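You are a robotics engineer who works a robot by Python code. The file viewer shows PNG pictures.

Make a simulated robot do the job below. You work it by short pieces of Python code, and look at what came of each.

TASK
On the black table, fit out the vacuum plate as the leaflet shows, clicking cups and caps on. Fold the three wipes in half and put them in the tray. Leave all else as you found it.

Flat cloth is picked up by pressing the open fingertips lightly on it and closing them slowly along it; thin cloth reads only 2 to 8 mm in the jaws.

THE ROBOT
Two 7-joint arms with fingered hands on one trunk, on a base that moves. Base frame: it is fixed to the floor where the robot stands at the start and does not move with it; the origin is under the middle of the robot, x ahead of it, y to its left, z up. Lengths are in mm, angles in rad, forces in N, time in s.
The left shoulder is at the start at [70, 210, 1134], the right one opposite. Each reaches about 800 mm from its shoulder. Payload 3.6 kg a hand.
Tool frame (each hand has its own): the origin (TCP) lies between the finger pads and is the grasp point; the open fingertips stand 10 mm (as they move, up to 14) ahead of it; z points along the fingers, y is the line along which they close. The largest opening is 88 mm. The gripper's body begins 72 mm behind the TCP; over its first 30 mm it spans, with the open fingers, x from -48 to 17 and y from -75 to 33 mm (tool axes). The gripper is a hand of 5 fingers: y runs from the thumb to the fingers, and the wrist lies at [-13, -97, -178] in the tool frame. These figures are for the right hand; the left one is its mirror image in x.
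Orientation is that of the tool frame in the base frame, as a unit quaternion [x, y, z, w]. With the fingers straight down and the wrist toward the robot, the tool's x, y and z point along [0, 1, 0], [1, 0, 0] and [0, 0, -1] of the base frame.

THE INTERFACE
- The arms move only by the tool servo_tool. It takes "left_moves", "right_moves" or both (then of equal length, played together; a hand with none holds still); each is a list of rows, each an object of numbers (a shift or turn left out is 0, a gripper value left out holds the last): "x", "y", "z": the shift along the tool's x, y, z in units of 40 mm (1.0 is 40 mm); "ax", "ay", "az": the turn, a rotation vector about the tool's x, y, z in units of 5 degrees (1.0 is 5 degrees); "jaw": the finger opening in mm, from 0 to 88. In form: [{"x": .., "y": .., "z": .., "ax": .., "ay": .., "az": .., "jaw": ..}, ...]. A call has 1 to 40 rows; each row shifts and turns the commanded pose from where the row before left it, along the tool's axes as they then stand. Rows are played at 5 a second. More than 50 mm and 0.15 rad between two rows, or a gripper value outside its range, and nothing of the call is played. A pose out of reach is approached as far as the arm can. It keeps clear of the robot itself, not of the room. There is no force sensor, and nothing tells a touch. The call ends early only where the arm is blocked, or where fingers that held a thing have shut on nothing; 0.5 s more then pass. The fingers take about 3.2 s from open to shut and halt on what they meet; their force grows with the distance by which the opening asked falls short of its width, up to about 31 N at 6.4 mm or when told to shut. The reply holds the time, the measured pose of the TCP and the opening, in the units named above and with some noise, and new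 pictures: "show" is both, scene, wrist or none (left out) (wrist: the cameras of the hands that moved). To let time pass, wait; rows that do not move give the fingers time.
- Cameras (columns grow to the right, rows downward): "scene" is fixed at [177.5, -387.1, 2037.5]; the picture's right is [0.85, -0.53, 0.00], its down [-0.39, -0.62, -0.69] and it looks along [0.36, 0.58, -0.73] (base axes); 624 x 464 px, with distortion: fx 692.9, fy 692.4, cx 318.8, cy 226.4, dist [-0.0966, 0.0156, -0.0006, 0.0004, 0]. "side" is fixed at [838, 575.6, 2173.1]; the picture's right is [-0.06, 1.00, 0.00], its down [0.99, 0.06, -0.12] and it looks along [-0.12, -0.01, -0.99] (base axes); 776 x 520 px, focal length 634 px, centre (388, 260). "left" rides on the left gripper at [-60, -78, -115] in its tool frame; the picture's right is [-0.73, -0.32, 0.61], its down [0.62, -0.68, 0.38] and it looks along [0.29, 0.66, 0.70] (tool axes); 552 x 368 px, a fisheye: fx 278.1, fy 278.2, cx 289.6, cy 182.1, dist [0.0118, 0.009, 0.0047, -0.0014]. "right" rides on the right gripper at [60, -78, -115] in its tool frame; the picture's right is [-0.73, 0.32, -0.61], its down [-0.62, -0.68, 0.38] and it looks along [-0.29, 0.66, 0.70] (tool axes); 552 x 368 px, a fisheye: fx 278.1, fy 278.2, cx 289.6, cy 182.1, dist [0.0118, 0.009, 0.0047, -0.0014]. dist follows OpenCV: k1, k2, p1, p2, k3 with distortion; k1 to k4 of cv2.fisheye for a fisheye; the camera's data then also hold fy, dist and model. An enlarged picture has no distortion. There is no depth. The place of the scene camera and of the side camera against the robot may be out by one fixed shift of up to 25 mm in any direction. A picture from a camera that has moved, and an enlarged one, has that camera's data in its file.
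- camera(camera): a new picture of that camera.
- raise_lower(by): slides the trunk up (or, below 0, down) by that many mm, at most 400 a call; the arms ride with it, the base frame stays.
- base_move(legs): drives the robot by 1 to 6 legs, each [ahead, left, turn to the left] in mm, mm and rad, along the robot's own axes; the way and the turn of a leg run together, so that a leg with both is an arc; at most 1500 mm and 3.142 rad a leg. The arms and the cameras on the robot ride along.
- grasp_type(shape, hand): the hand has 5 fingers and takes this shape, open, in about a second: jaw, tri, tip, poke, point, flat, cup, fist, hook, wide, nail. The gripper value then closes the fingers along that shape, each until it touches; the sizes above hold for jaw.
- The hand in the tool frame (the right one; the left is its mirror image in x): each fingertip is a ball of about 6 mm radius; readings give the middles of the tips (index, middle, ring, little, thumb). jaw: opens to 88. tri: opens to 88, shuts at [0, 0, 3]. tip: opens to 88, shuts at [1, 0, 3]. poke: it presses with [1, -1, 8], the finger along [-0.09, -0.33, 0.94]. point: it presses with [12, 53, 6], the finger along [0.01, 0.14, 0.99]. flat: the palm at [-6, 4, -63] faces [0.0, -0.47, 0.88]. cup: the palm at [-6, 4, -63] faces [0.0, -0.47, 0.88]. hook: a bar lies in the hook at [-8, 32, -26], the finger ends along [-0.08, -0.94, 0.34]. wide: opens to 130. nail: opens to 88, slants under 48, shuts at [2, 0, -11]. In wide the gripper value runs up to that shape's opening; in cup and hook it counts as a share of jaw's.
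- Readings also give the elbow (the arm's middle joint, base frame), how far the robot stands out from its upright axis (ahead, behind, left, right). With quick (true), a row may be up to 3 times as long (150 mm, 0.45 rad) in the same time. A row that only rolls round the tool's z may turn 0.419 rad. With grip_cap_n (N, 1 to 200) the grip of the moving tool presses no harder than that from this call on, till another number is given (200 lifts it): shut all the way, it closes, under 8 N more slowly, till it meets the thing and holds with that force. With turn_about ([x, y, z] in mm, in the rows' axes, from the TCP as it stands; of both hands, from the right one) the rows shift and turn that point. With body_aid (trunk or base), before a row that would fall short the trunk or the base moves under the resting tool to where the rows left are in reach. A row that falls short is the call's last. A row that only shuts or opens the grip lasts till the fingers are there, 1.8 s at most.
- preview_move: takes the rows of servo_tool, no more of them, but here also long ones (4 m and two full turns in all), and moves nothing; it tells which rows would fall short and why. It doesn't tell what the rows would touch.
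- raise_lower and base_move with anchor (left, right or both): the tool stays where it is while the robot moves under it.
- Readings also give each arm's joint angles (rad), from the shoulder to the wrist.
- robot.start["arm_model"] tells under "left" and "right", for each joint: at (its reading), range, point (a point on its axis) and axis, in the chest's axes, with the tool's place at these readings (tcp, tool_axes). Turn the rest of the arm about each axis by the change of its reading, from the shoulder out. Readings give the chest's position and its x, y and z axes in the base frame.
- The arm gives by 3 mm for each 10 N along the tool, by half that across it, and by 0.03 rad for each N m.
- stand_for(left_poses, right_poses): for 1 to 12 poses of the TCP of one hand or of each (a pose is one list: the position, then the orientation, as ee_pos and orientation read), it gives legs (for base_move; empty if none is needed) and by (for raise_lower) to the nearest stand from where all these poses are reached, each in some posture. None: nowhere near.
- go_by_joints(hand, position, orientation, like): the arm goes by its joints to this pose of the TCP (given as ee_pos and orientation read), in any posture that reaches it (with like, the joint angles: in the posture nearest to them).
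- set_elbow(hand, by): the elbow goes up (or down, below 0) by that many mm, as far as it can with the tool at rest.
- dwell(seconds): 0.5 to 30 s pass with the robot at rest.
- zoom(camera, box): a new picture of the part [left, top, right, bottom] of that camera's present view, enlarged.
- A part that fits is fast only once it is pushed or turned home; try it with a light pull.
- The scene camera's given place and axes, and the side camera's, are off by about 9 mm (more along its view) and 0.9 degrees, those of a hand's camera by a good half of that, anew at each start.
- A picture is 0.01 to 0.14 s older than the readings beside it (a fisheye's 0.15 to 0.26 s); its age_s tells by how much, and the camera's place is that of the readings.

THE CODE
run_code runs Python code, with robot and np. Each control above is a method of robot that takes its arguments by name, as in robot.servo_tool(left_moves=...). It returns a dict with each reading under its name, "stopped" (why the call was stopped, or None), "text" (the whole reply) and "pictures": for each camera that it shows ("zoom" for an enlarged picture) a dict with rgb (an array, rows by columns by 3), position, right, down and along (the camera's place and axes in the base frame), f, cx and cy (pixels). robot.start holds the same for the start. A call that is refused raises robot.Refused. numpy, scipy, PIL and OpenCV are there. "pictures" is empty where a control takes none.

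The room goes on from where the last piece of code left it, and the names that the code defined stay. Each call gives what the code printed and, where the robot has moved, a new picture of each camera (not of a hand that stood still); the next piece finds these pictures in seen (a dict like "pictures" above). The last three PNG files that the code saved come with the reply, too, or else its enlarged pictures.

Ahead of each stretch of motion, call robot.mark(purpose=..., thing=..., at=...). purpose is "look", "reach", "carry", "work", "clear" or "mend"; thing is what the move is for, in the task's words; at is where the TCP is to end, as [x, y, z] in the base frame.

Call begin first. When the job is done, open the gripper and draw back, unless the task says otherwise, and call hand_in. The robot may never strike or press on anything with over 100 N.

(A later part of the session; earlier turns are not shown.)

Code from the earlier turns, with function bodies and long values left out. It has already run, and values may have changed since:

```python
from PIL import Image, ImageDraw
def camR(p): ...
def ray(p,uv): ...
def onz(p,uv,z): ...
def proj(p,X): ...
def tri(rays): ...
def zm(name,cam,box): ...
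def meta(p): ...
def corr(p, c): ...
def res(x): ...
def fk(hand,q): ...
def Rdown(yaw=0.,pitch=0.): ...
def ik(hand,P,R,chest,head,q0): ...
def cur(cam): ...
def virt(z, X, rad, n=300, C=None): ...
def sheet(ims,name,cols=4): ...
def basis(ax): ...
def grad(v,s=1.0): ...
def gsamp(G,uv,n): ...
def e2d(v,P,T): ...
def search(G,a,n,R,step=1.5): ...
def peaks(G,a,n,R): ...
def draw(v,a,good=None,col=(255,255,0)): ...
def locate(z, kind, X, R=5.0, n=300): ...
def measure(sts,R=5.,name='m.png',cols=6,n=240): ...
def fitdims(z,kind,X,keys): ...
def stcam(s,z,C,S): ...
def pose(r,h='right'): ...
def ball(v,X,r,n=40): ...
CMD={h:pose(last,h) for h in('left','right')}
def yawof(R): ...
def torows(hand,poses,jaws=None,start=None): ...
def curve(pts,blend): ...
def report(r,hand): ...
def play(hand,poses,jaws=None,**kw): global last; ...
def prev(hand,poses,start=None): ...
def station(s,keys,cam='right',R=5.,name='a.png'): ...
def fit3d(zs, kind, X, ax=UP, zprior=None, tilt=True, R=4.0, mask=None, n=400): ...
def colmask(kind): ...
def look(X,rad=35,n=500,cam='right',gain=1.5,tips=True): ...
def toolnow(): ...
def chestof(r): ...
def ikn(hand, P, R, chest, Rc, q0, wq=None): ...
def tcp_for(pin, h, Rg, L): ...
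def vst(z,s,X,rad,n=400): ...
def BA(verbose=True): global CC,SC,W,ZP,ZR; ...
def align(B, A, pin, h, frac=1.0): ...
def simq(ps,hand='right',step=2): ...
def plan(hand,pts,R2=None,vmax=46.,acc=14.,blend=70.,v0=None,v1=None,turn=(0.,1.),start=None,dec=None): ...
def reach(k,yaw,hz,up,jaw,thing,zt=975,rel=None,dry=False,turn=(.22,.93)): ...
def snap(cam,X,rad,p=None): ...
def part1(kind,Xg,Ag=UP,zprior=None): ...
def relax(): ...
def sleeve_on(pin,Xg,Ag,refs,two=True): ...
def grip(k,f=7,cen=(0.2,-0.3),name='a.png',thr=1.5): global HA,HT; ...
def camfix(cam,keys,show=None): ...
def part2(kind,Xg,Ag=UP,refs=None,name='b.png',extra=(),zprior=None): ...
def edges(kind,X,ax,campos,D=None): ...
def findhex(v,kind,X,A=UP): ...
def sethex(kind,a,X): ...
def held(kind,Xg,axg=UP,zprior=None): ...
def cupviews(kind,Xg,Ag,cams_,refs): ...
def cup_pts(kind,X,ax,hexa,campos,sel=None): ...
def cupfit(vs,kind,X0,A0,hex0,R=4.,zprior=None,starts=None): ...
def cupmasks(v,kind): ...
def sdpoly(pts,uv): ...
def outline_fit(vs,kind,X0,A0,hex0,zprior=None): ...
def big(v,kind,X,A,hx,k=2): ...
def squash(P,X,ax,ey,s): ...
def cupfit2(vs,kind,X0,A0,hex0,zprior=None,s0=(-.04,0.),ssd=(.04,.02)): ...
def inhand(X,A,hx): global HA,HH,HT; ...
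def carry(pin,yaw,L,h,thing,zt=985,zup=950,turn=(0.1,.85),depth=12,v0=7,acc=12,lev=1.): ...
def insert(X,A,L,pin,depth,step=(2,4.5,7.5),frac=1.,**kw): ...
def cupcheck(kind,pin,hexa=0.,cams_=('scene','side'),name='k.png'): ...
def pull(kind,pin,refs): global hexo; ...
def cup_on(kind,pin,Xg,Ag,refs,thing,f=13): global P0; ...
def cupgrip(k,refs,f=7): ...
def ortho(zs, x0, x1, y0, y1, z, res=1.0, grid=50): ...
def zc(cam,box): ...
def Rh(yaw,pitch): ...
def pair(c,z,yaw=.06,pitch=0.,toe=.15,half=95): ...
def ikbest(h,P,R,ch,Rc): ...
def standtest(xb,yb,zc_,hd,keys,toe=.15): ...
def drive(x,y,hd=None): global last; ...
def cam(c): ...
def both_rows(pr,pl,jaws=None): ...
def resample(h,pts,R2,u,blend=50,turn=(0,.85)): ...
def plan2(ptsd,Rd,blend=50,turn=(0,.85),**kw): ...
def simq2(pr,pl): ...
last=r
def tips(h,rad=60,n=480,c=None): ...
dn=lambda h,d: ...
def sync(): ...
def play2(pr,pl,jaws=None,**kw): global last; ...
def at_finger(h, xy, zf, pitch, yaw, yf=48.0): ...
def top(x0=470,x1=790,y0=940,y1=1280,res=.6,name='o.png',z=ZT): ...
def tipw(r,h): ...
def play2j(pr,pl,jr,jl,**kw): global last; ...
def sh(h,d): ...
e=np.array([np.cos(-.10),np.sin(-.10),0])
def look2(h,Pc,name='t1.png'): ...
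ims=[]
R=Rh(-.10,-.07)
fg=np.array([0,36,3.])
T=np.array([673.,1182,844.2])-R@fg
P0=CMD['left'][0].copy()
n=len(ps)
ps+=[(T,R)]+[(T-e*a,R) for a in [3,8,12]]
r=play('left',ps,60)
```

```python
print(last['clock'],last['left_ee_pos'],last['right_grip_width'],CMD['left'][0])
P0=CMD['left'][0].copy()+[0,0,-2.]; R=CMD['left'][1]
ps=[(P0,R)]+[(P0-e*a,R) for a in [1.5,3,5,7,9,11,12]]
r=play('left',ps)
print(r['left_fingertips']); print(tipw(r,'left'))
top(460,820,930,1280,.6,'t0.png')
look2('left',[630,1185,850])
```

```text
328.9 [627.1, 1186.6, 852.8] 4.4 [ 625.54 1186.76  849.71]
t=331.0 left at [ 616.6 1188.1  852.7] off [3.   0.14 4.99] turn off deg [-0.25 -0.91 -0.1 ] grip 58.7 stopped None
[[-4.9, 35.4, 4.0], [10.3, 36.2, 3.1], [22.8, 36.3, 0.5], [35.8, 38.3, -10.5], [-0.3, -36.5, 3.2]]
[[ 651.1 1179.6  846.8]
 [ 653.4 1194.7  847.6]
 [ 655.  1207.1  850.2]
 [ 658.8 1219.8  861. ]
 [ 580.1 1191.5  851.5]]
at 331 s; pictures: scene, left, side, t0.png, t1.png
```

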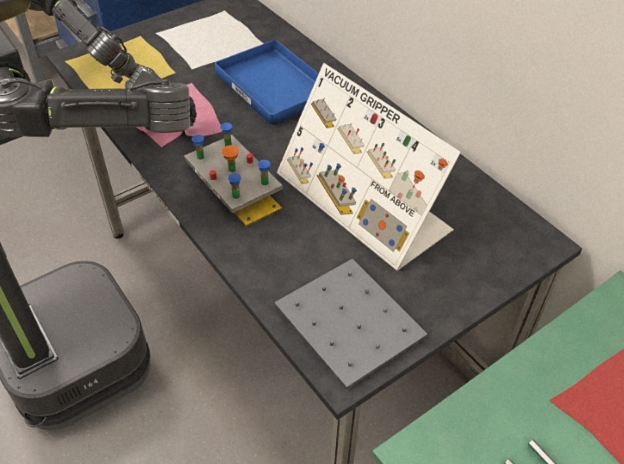

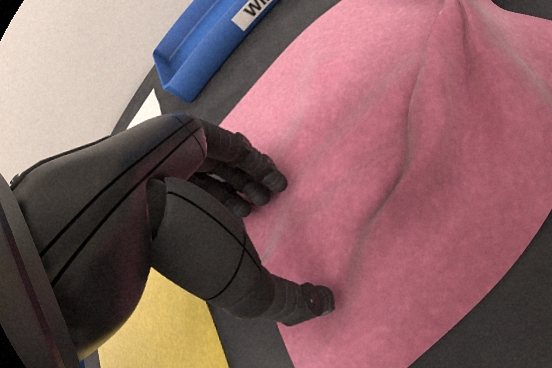

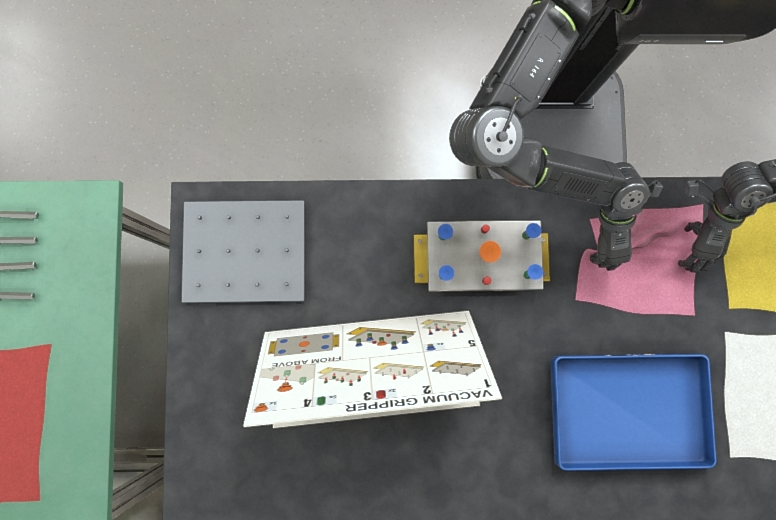

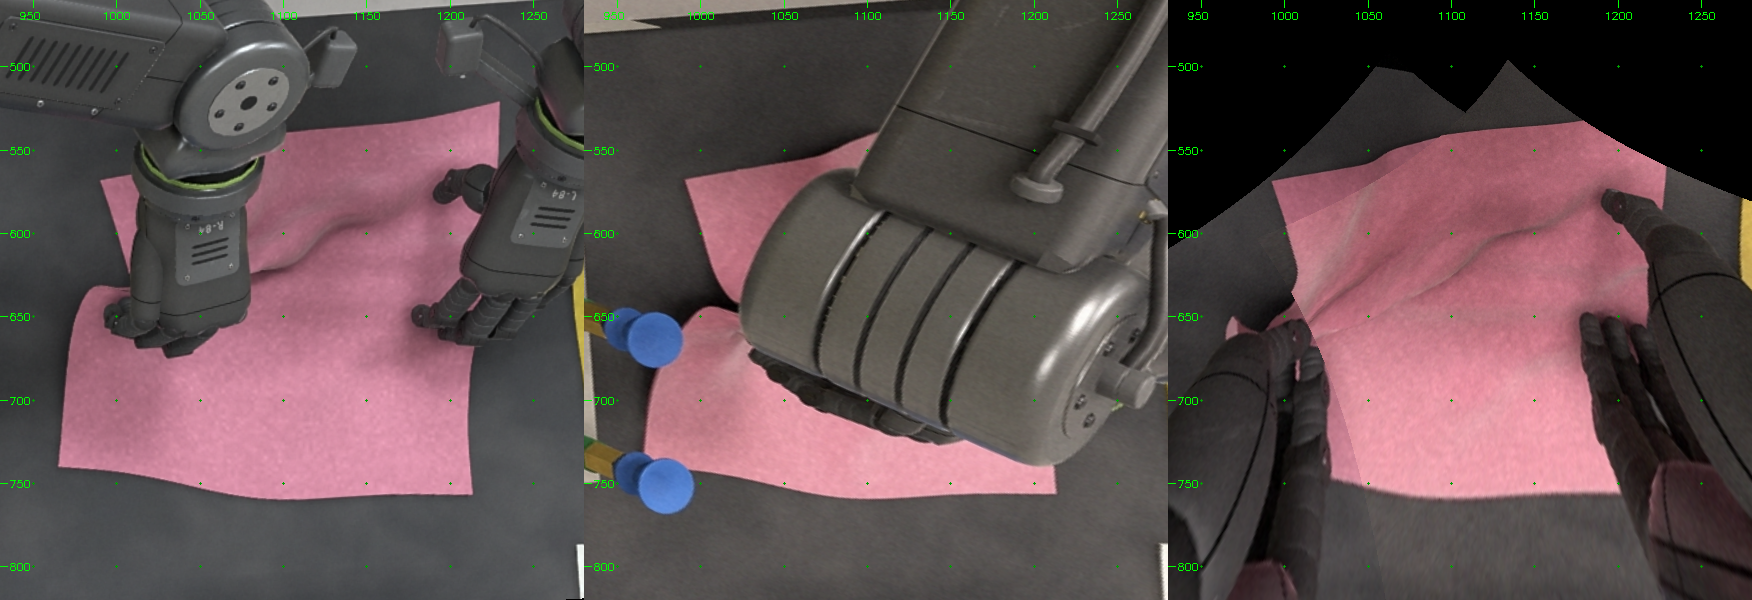

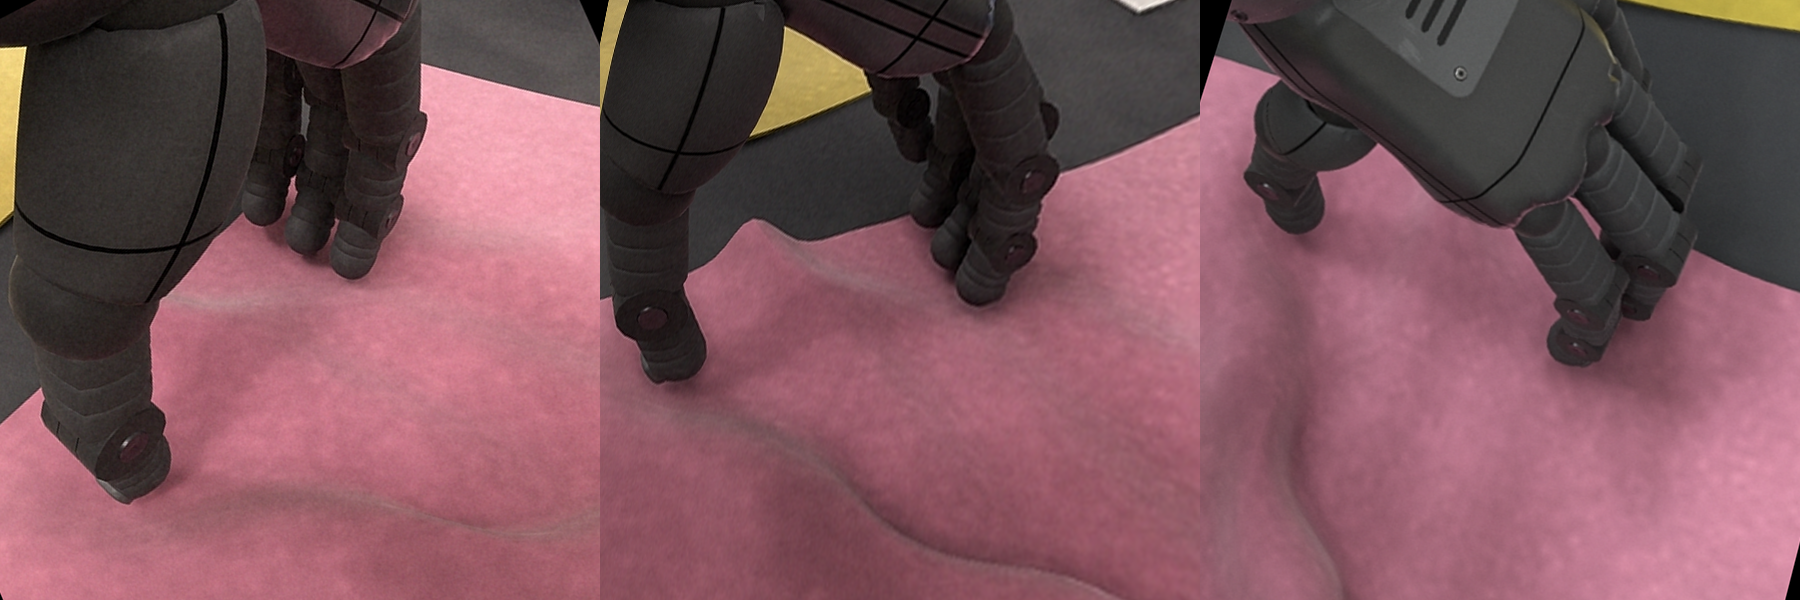

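```python
P0=CMD['left'][0].copy()
ps=[(P0-e*a,R) for a in [1.5,3.5,5.5,7.5,9.5,11.5,13]]
r=play('left',ps)
print(r['left_fingertips']); print(tipw(r,'left'))
top(460,820,930,1280,.6,'t0.png')
look2('left',[615,1185,850])
```

```text
t=332.9 left at [ 603.6 1188.7  852.6] off [ 2.94 -0.56  4.89] turn off deg [-0.25 -0.91 -0.1 ] grip 59.0 stopped None
[[-4.9, 35.4, 4.0], [8.9, 36.2, 3.1], [22.8, 36.3, 0.5], [35.8, 38.3, -10.5], [-0.3, -36.5, 3.2]]
[[ 638.1 1180.2  846.7]
 [ 640.3 1193.9  847.5]
 [ 642.  1207.7  850.1]
 [ 645.8 1220.4  860.9]
 [ 567.1 1192.1  851.4]]
at 333 s; pictures: scene, left, side, t0.png, t1.png
```

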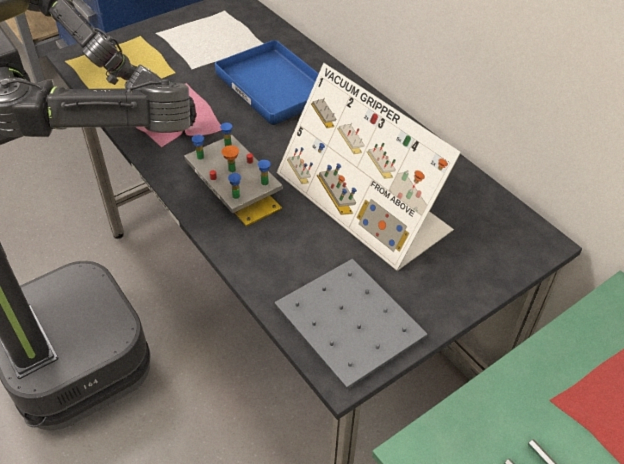

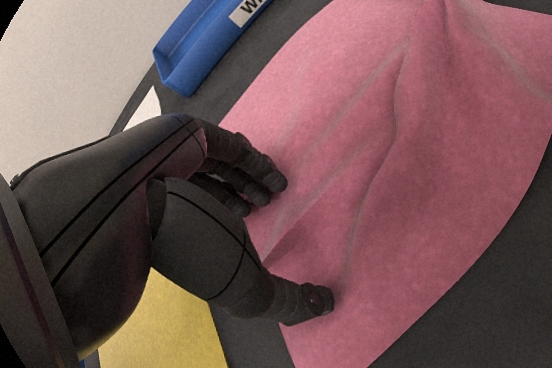

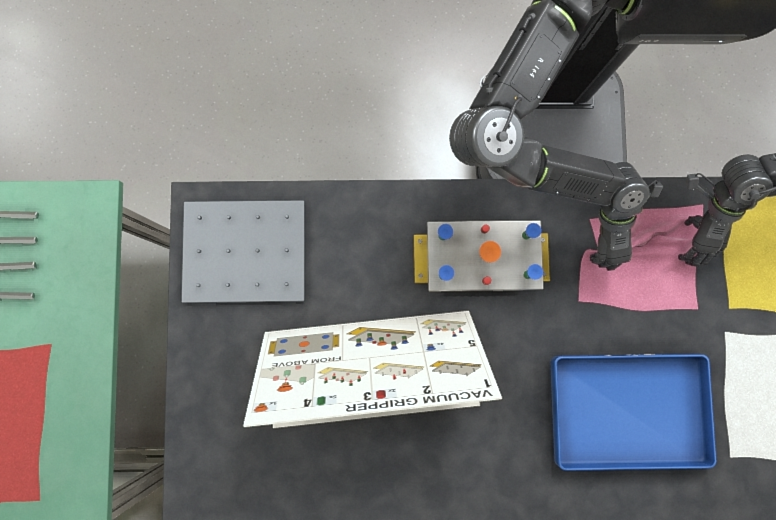

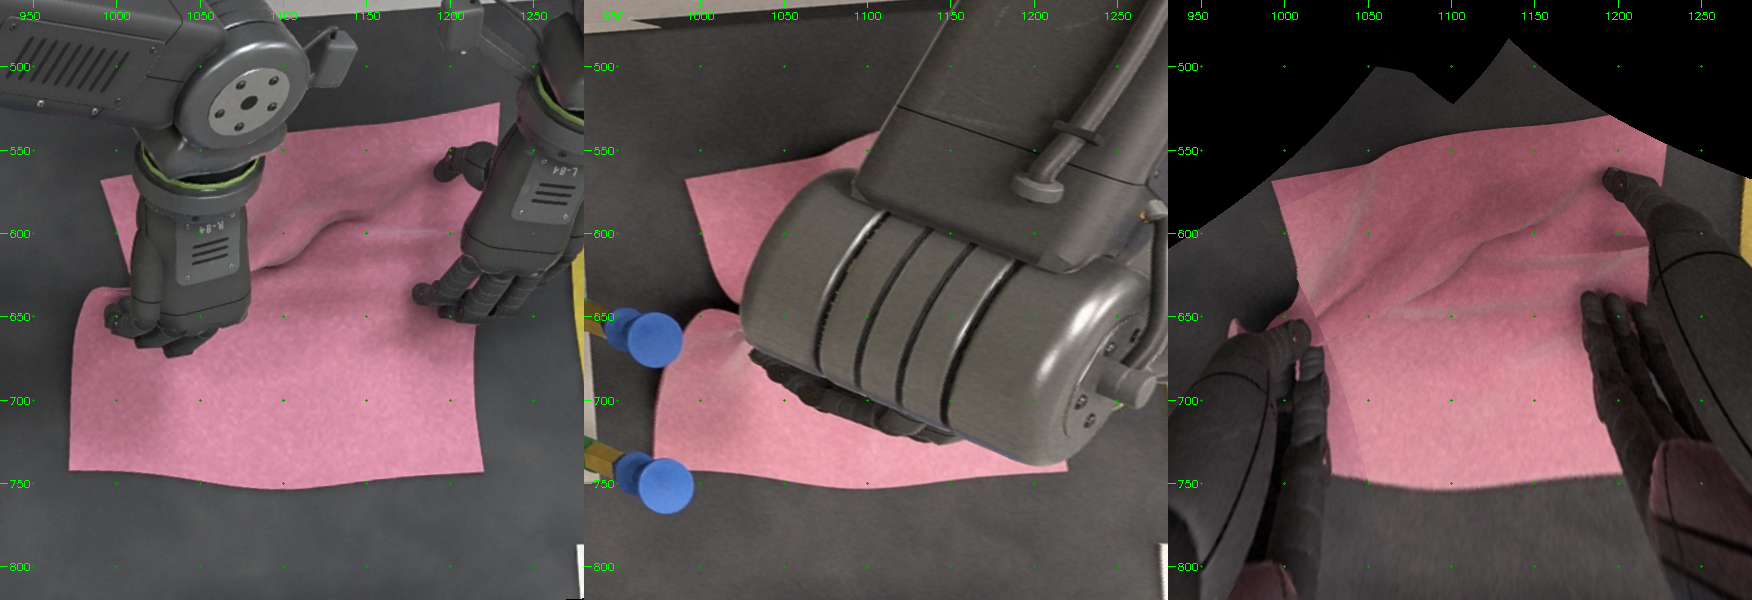

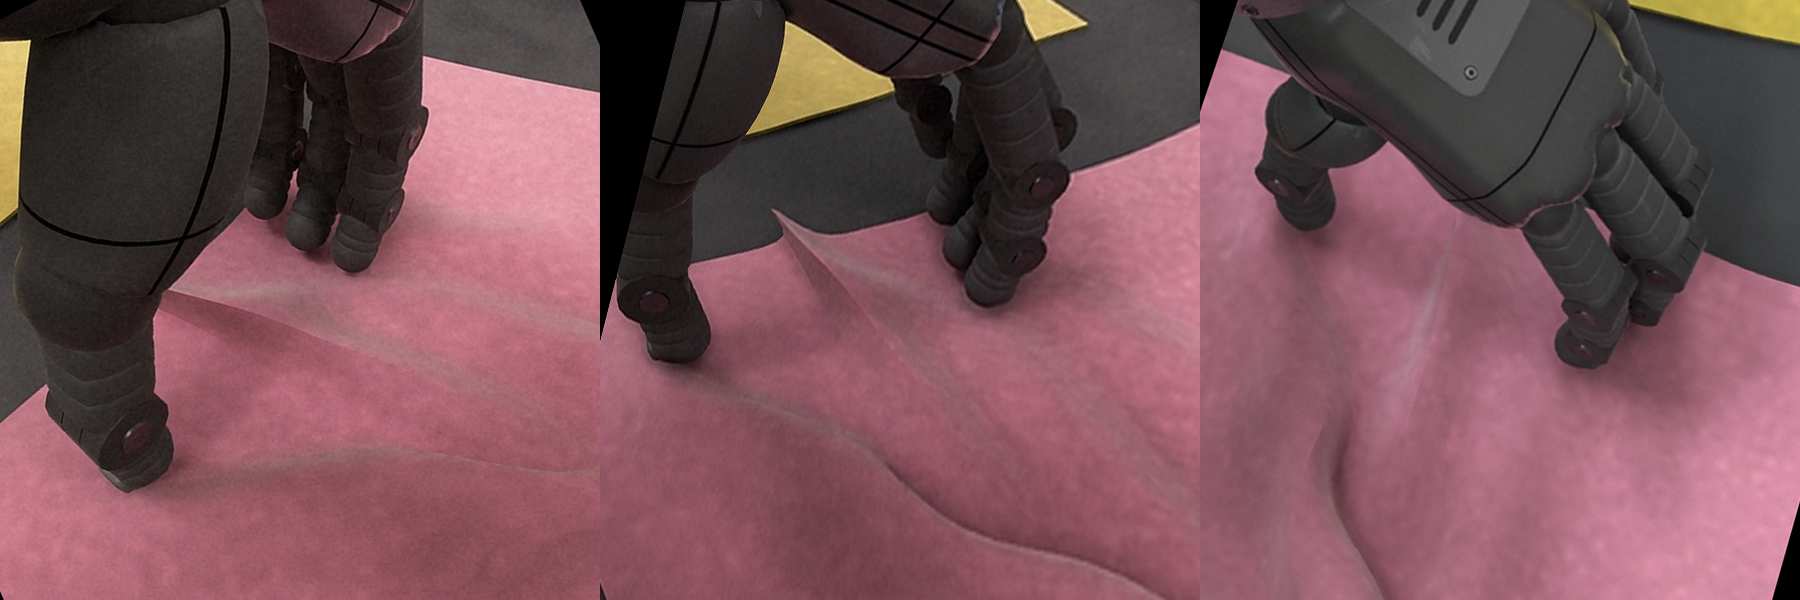

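```python
P0=CMD['left'][0].copy(); R=Rh(-.10,-.055)
P1=P0+[1.5,0,.3]
r=play('left',[(P1,R),(P1,R)],[52,45],grip_cap_n=200)
print(r['left_fingertips']); print(tipw(r,'left'))
top(460,820,930,1280,.6,'t0.png')
look2('left',[605,1185,850])
```

```text
t=333.9 left at [ 603.1 1189.5  851.8] off [0.94 0.24 3.79] turn off deg [ 0.05 -0.64 -0.11] grip 41.1 stopped stopped in row 2 (left hand): the held thing left the tool; the commanded pose is now the measured one
clock: 333.9
left_ee_pos: [603.1, 1189.5, 851.8]
left_orientation: [0.742, 0.67, -0.014, -0.017]
left_grip_width: 41.1
left_shape: jaw
left_fingertips: [[-5.2, 28.0, 2.6], [8.7, 26.5, 3.0], [22.5, 29.0, -0.1], [36.1, 29.9, -10.0], [0.2, -28.3, 3.1]]
left_joint angles: [1.285, 0.744, -1.778, 2.124, 0.553, -1.23, 1.457]
left_elbow: [435.0, 1482.0, 1109.0]
right_ee_pos: [641.2, 1016.5, 878.0]
right_orientation: [0.61, 0.792, -0.002, 0.0]
right_grip_width: 4.4
right_shape: jaw
right_fingertips: [[4.4, 9.3, 4.0], [-9.3, 8.6, 2.8], [-23.9, 2.2, -0.4], [-35.8, 5.1, -10.6], [1.1, -2.6, -0.8]]
right_joint angles: [1.576, 0.649, -2.018, 2.077, -2.499, 1.091, -1.559]
right_elbow: [509.9, 714.0, 1173.0]
left joints allow a turn about the tool's z of: [0.873, -1.92]
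trunk travel left (down, up): [-720.0, 220.0]
robot x, y, heading: [158.7, 1068.0, 0.06]
stands out: [520.0, 270.0, 460.0, 450.0]
chest position: [159.8, 1067.4, 1184.0]
chest axes: [[0.998, 0.0635, -0.0023], [-0.0635, 0.998, -0.0001], [0.0023, 0.0002, 1.0]]
stopped in row 2 (left hand): the held thing left the tool; the commanded pose is now the measured one
[[-5.2, 28.0, 2.6], [8.7, 26.5, 3.0], [22.5, 29.0, -0.1], [36.1, 29.9, -10.0], [0.2, -28.3, 3.1]]
[[ 630.3 1181.5  848. ]
 [ 630.2 1195.5  847.7]
 [ 634.2 1208.9  850.7]
 [ 636.9 1222.3  860.5]
 [ 574.9 1192.6  849.9]]
at 334 s; pictures: scene, left, side, t0.png, t1.png
```

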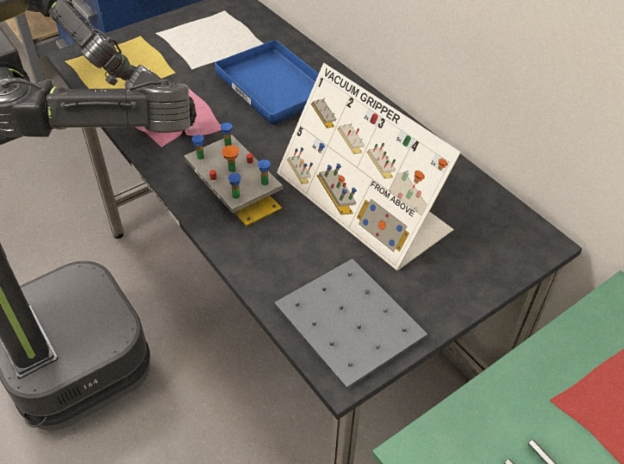

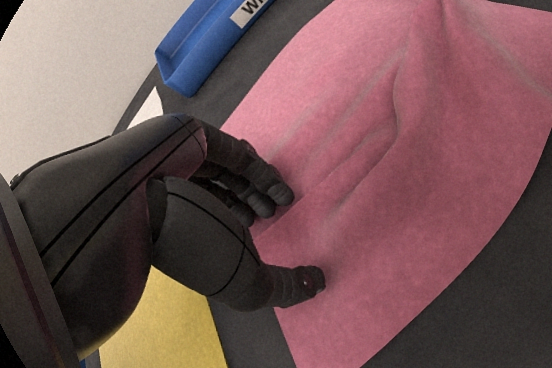

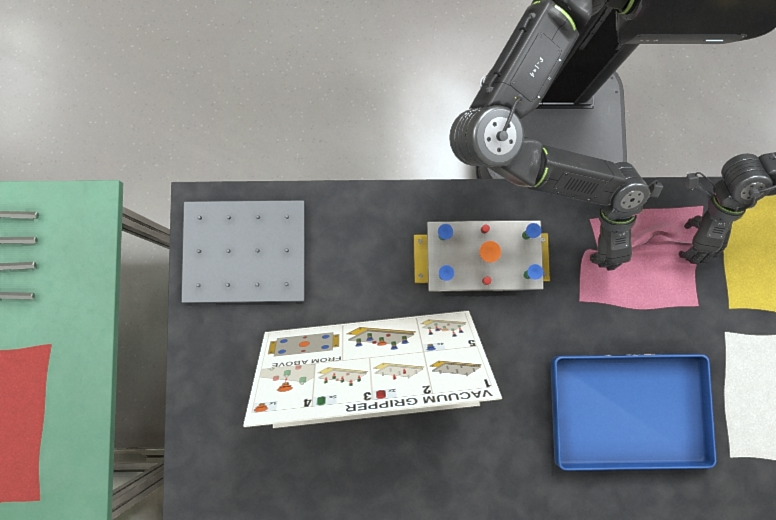

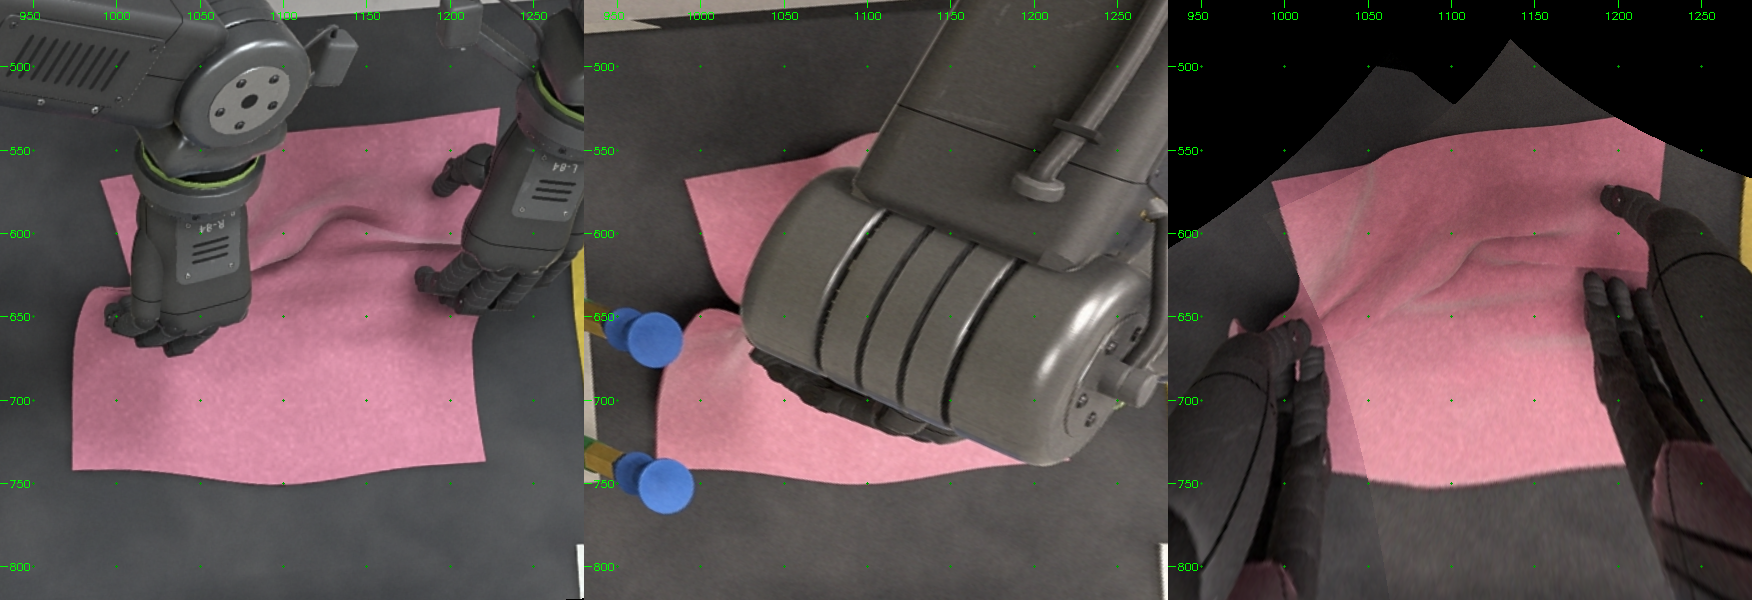

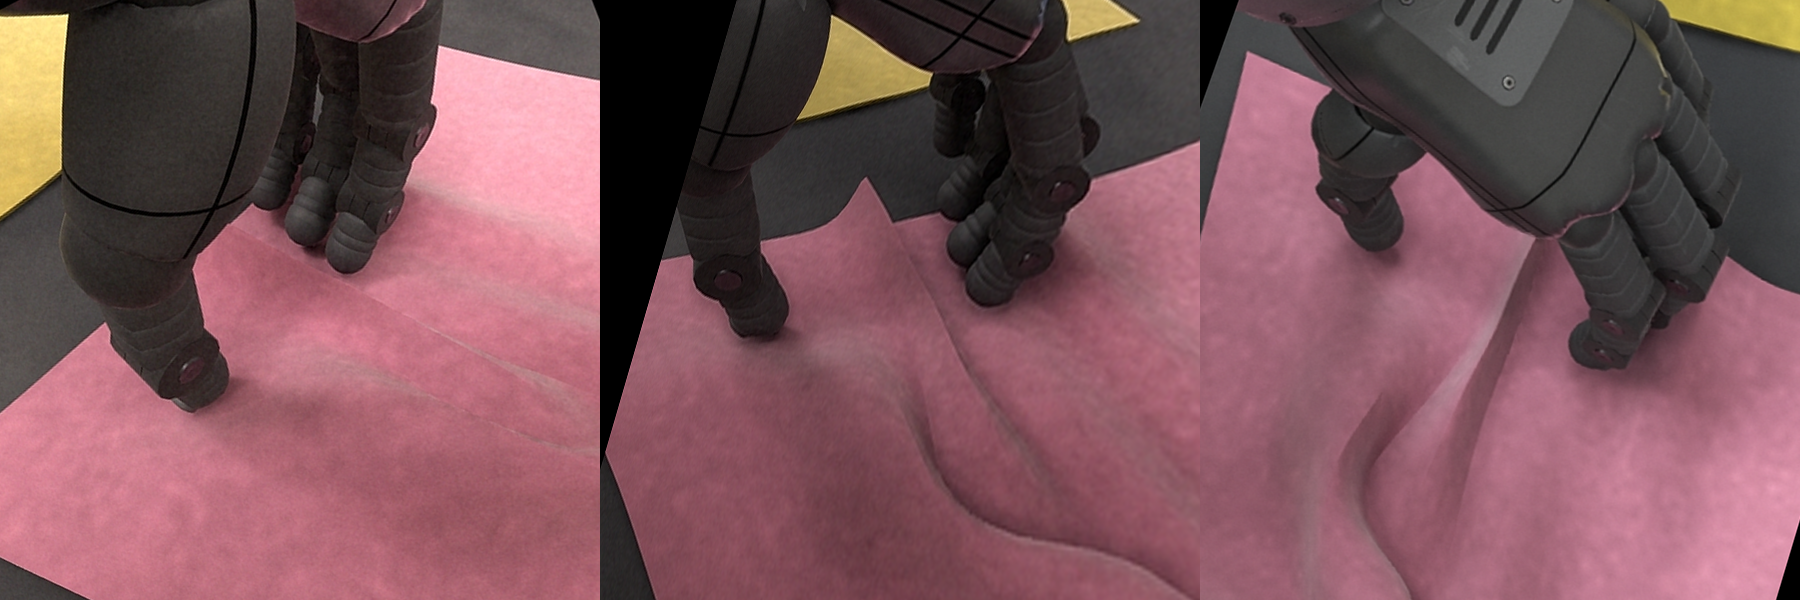

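```python
P0=CMD['left'][0].copy(); R=Rh(-.08,-.04); T=np.array([608.5,1190,851.2])
ps=[(P0+(T-P0)*a+[0,0,.4*(1-a)],R) for a in [.2,.45,.7,.9,1,1,1,1,1]]
r=play('left',ps,0,grip_cap_n=15)
if r['stopped']: sync()
print(r['left_fingertips']); print(tipw(r,'left'))
top(460,820,930,1280,.6,'t0.png')
look2('left',[610,1188,850])
```

```text
t=336.5 left at [ 609.6 1190.2  855.1] off [1.1 0.2 3.9] turn off deg [ 0.03 -0.83 -0.36] grip 0.0 stopped None
[[-4.5, 3.4, 3.7], [8.0, 1.9, 3.9], [23.3, -2.5, -0.1], [36.3, 0.0, -9.5], [1.6, -6.7, 4.0]]
[[ 612.5 1185.4  851.3]
 [ 612.1 1198.   851.2]
 [ 609.1 1213.6  855.3]
 [ 613.  1226.3  864.7]
 [ 603.  1192.4  851.3]]
at 337 s; pictures: scene, left, side, t0.png, t1.png
```

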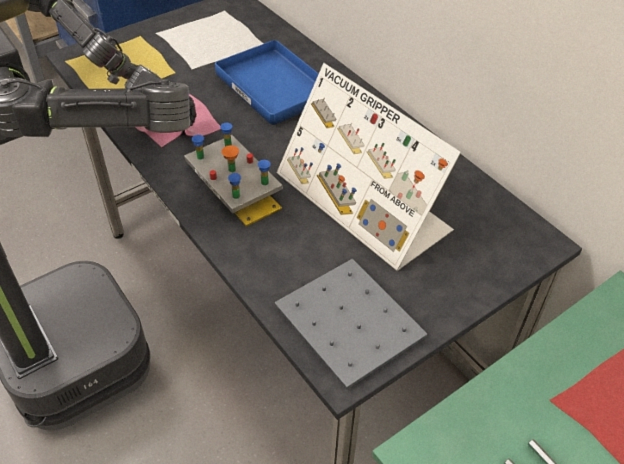

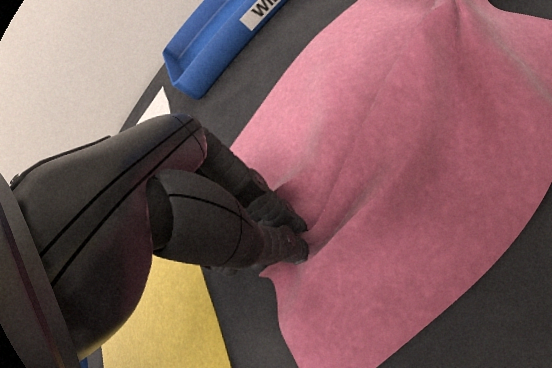

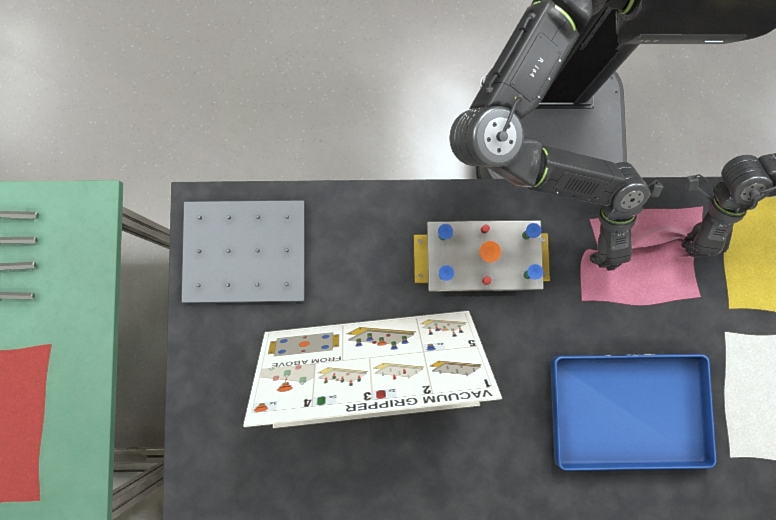

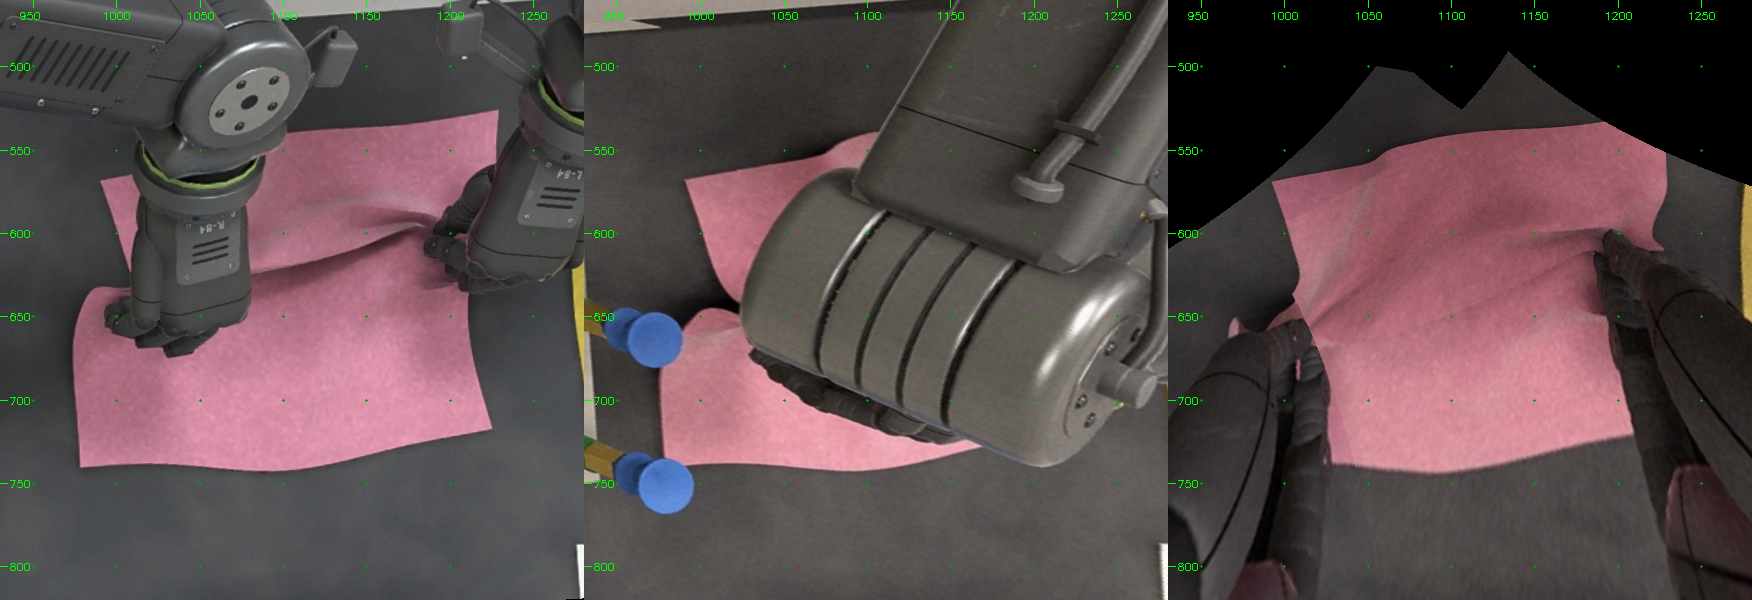

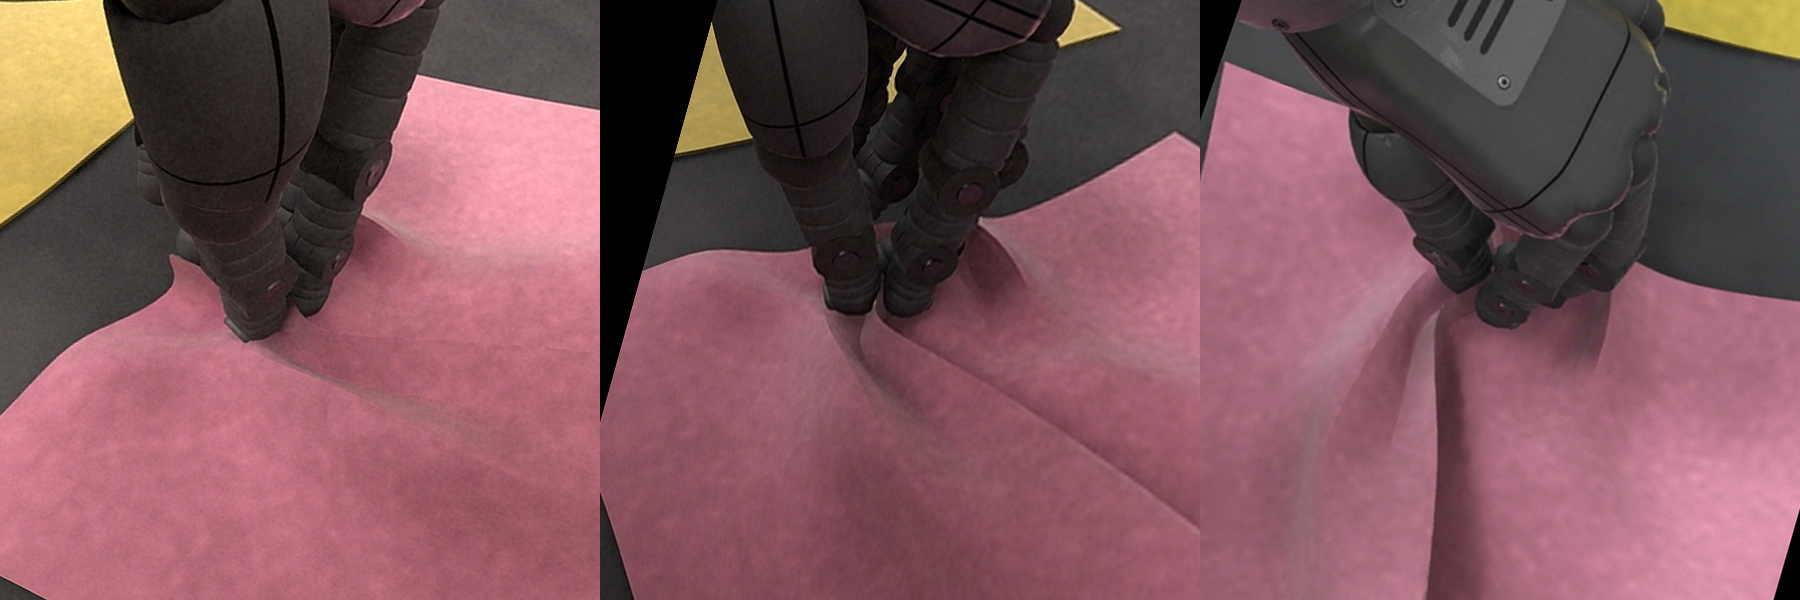

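```python
robot.mark(purpose='carry',thing='pink wipe',at=[612,1188,878])
P0=CMD['left'][0].copy()
ps=[(P0+np.array([.08*z,-.06*z,z]),R) for z in [3,6,10,15,21,27]]
r=play('left',ps)
if r['stopped']: sync()
print(r['left_fingertips']); print(tipw(r,'left'))
top(460,820,930,1280,.6,'t0.png')
look2('left',[610,1188,870])
```

```text
t=338.4 left at [ 611.5 1188.   882.2] off [ 0.84 -0.38  4.  ] turn off deg [ 0.03 -0.83 -0.36] grip 0.0 stopped None
[[-4.2, 4.1, 3.1], [5.9, 3.6, 6.1], [23.3, -2.5, -0.1], [36.3, 0.0, -9.5], [1.0, -6.5, 3.6]]
[[ 615.1 1183.5  879. ]
 [ 615.4 1193.6  876. ]
 [ 611.  1211.4  882.4]
 [ 614.9 1224.1  891.8]
 [ 605.  1189.6  878.8]]
Traceback (most recent call last):
  File "code121", line 8, in <module>
    look2('left',[610,1188,870])
    ~~~~~^^^^^^^^^^^^^^^^^^^^^^^
  File "code113", line 11, in look2
    sheet([virt(snap(c_,Pc,80),Pc,70,600)['rgb'] for c_ in (h,o,'side')],name)
           ~~~~^^^^^^^^^^^^^^^^^^^^^^^^^^
  File "code10", line 18, in virt
    pc=corr(z,CC[z['cam']] if C is None else C); X=np.array(X,float); d=X-pc['position']; D=np.linalg.norm(d); d/=D
                 ~^^^^^^^
TypeError: 'NoneType' object is not subscriptable
at 338 s; pictures: scene, left, side, t0.png
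```

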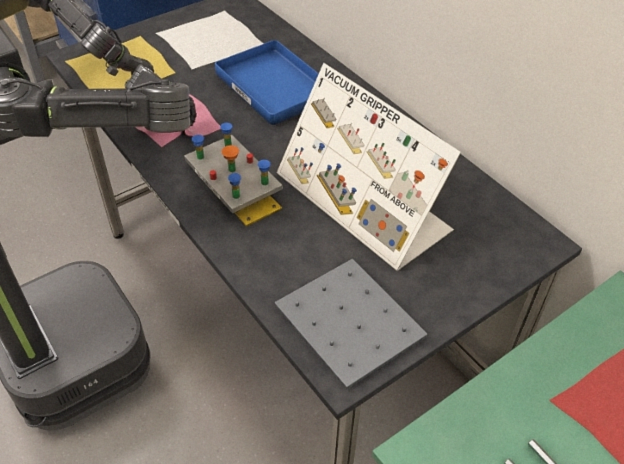

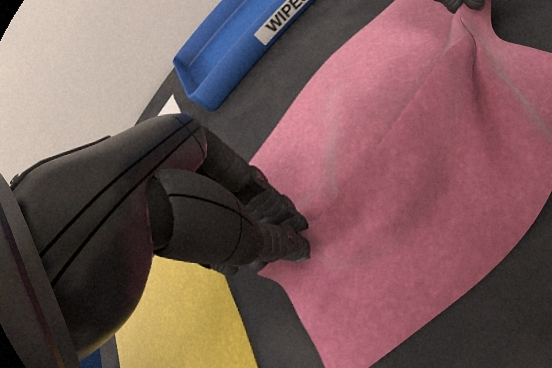

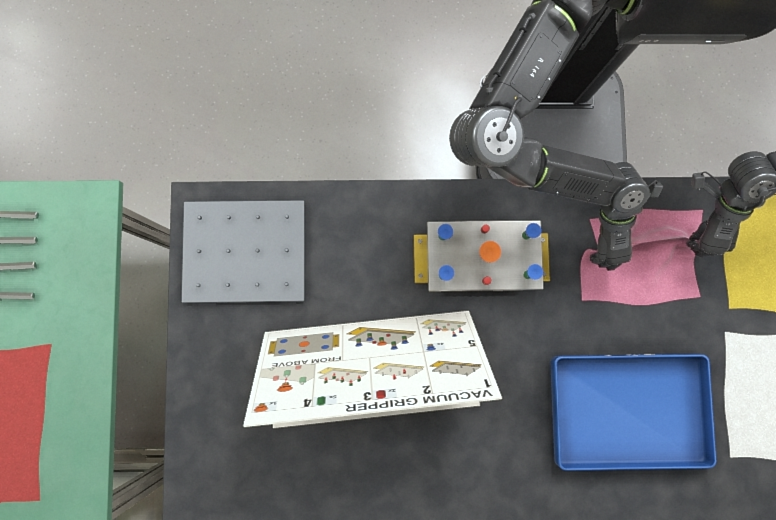

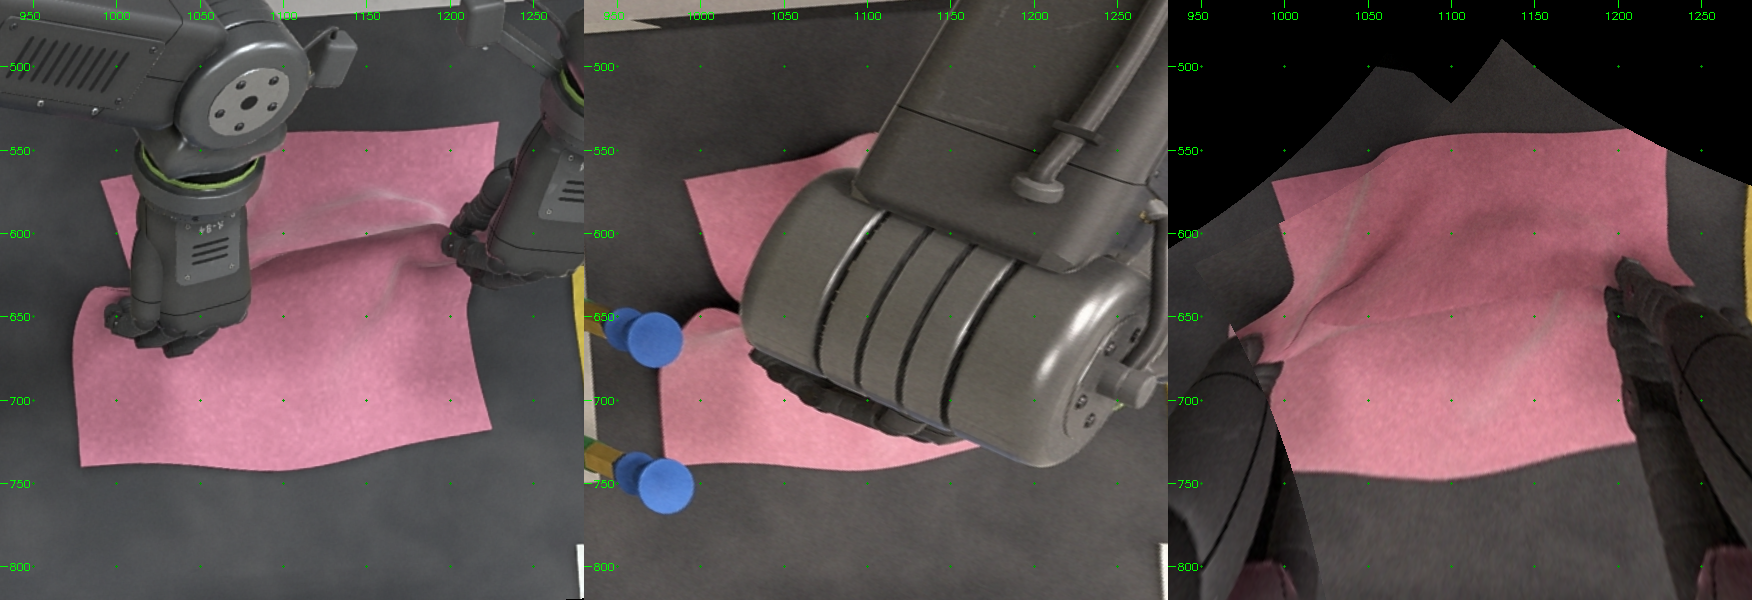

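```python
def play(hand,poses,jaws=None,**kw):
    global last
    if jaws is not None and np.isscalar(jaws): jaws=[jaws]*len(poses)
    r=robot.servo_tool(**{hand+'_moves':torows(hand,poses,jaws)},**kw); last=r; CMD[hand]=poses[-1]; report(r,hand)
    if r['stopped']: CMD[hand]=pose(r,hand)
    return r
sync()
def look2(h,Pc,name='t1.png',rad=70):
    o='right' if h=='left' else 'left'; Pc=np.array(Pc,float); ims=[]
    for c_ in (h,o,'side','scene'):
        z=snap(c_,Pc,rad*1.15)
        if z is not None and len(ims)<3: ims.append(virt(z,Pc,rad,600)['rgb'])
    sheet(ims,name)
look2('left',[611,1188,872],rad=55)
Image.fromarray(cam('right')['rgb']).save('t2.png')
```

```text
at 338 s; pictures: t1.png, t2.png
```

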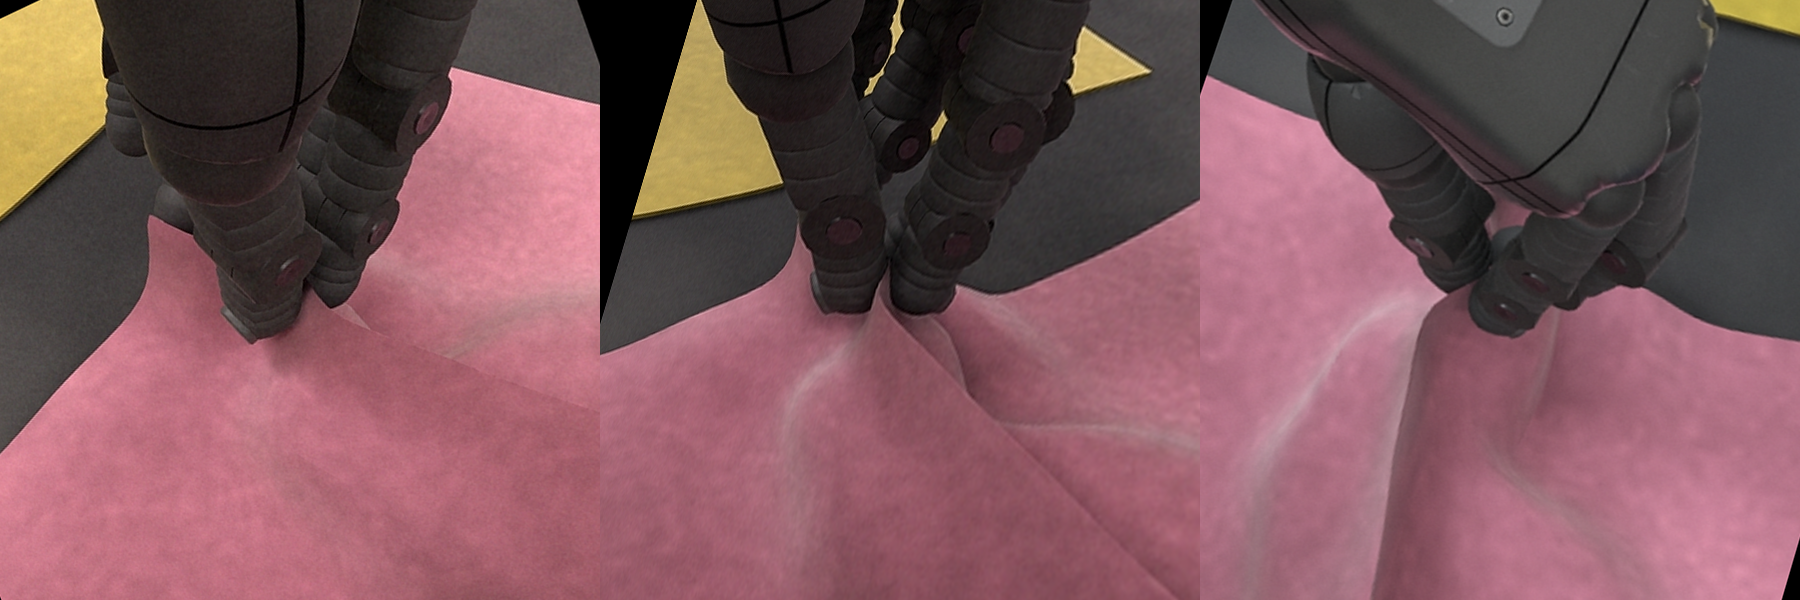

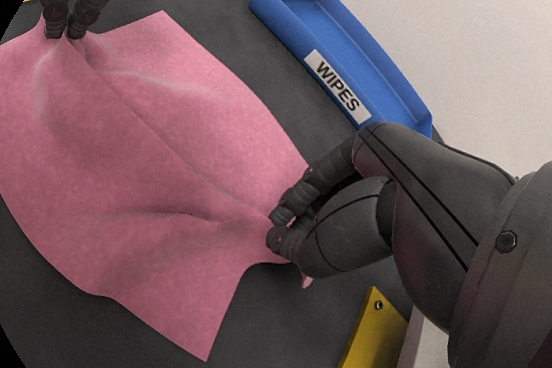

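```python
for pit in (0.1,.2,.3):
    pp=pair(np.array([640.,1103]),1020,yaw=.07,pitch=pit,toe=.17,half=85.5)
    pts={h:[CMD[h][0]*[.6,.6,0]+pp[h][0]*[.4,.4,0]+[0,0,950],pp[h][0]] for h in pp}
    pr,pl=plan2(pts,{h:pp[h][1] for h in pp},blend=50,turn=(0.1,1.),vmax=16,acc=4,v1=3,dec=4)
    print(pit,len(pr),[round(np.linalg.norm(a[0]-b[0]),1) for a,b in zip(pr,pl)]); simq2(pr,pl)
print(np.linalg.norm(CMD['left'][0]-CMD['right'][0]))
```

```text
0.1 13 [np.float64(174.1), np.float64(173.9), np.float64(173.7), np.float64(173.3), np.float64(173.0), np.float64(172.7), np.float64(172.3), np.float64(172.0), np.float64(171.7), np.float64(171.4), np.float64(171.2), np.float64(171.1), np.float64(171.0)]
every row is in reach
worst miss 0.0 least margin 0.3 least wrist bend 1.06 end [ 2.07  0.65 -2.11  2.21 -2.19  1.06 -1.52]
worst miss 0.0 least margin 0.28 least wrist bend 1.06 end [ 2.08  0.69 -2.12  2.23  0.94 -1.06  1.62]
0.2 13 [np.float64(174.1), np.float64(173.9), np.float64(173.7), np.float64(173.3), np.float64(173.0), np.float64(172.7), np.float64(172.3), np.float64(172.0), np.float64(171.7), np.float64(171.4), np.float64(171.2), np.float64(171.1), np.float64(171.0)]
every row is in reach
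worst miss 0.0 least margin 0.24 least wrist bend 1.06 end [ 2.11  0.63 -2.19  2.28 -2.36  1.06 -1.36]
worst miss 0.0 least margin 0.22 least wrist bend 1.06 end [ 2.12  0.67 -2.2   2.3   0.77 -1.06  1.77]
0.3 13 [np.float64(174.1), np.float64(173.9), np.float64(173.7), np.float64(173.3), np.float64(173.0), np.float64(172.7), np.float64(172.3), np.float64(172.0), np.float64(171.7), np.float64(171.4), np.float64(171.2), np.float64(171.1), np.float64(171.0)]
every row is in reach
worst miss 0.0 least margin 0.18 least wrist bend 1.07 end [ 2.12  0.61 -2.24  2.33 -2.53  1.11 -1.23]
worst miss 0.0 least margin 0.16 least wrist bend 1.07 end [ 2.11  0.66 -2.24  2.35  0.59 -1.11  1.89]
174.1795338149692
at 338 s; pictures: scene, side
```

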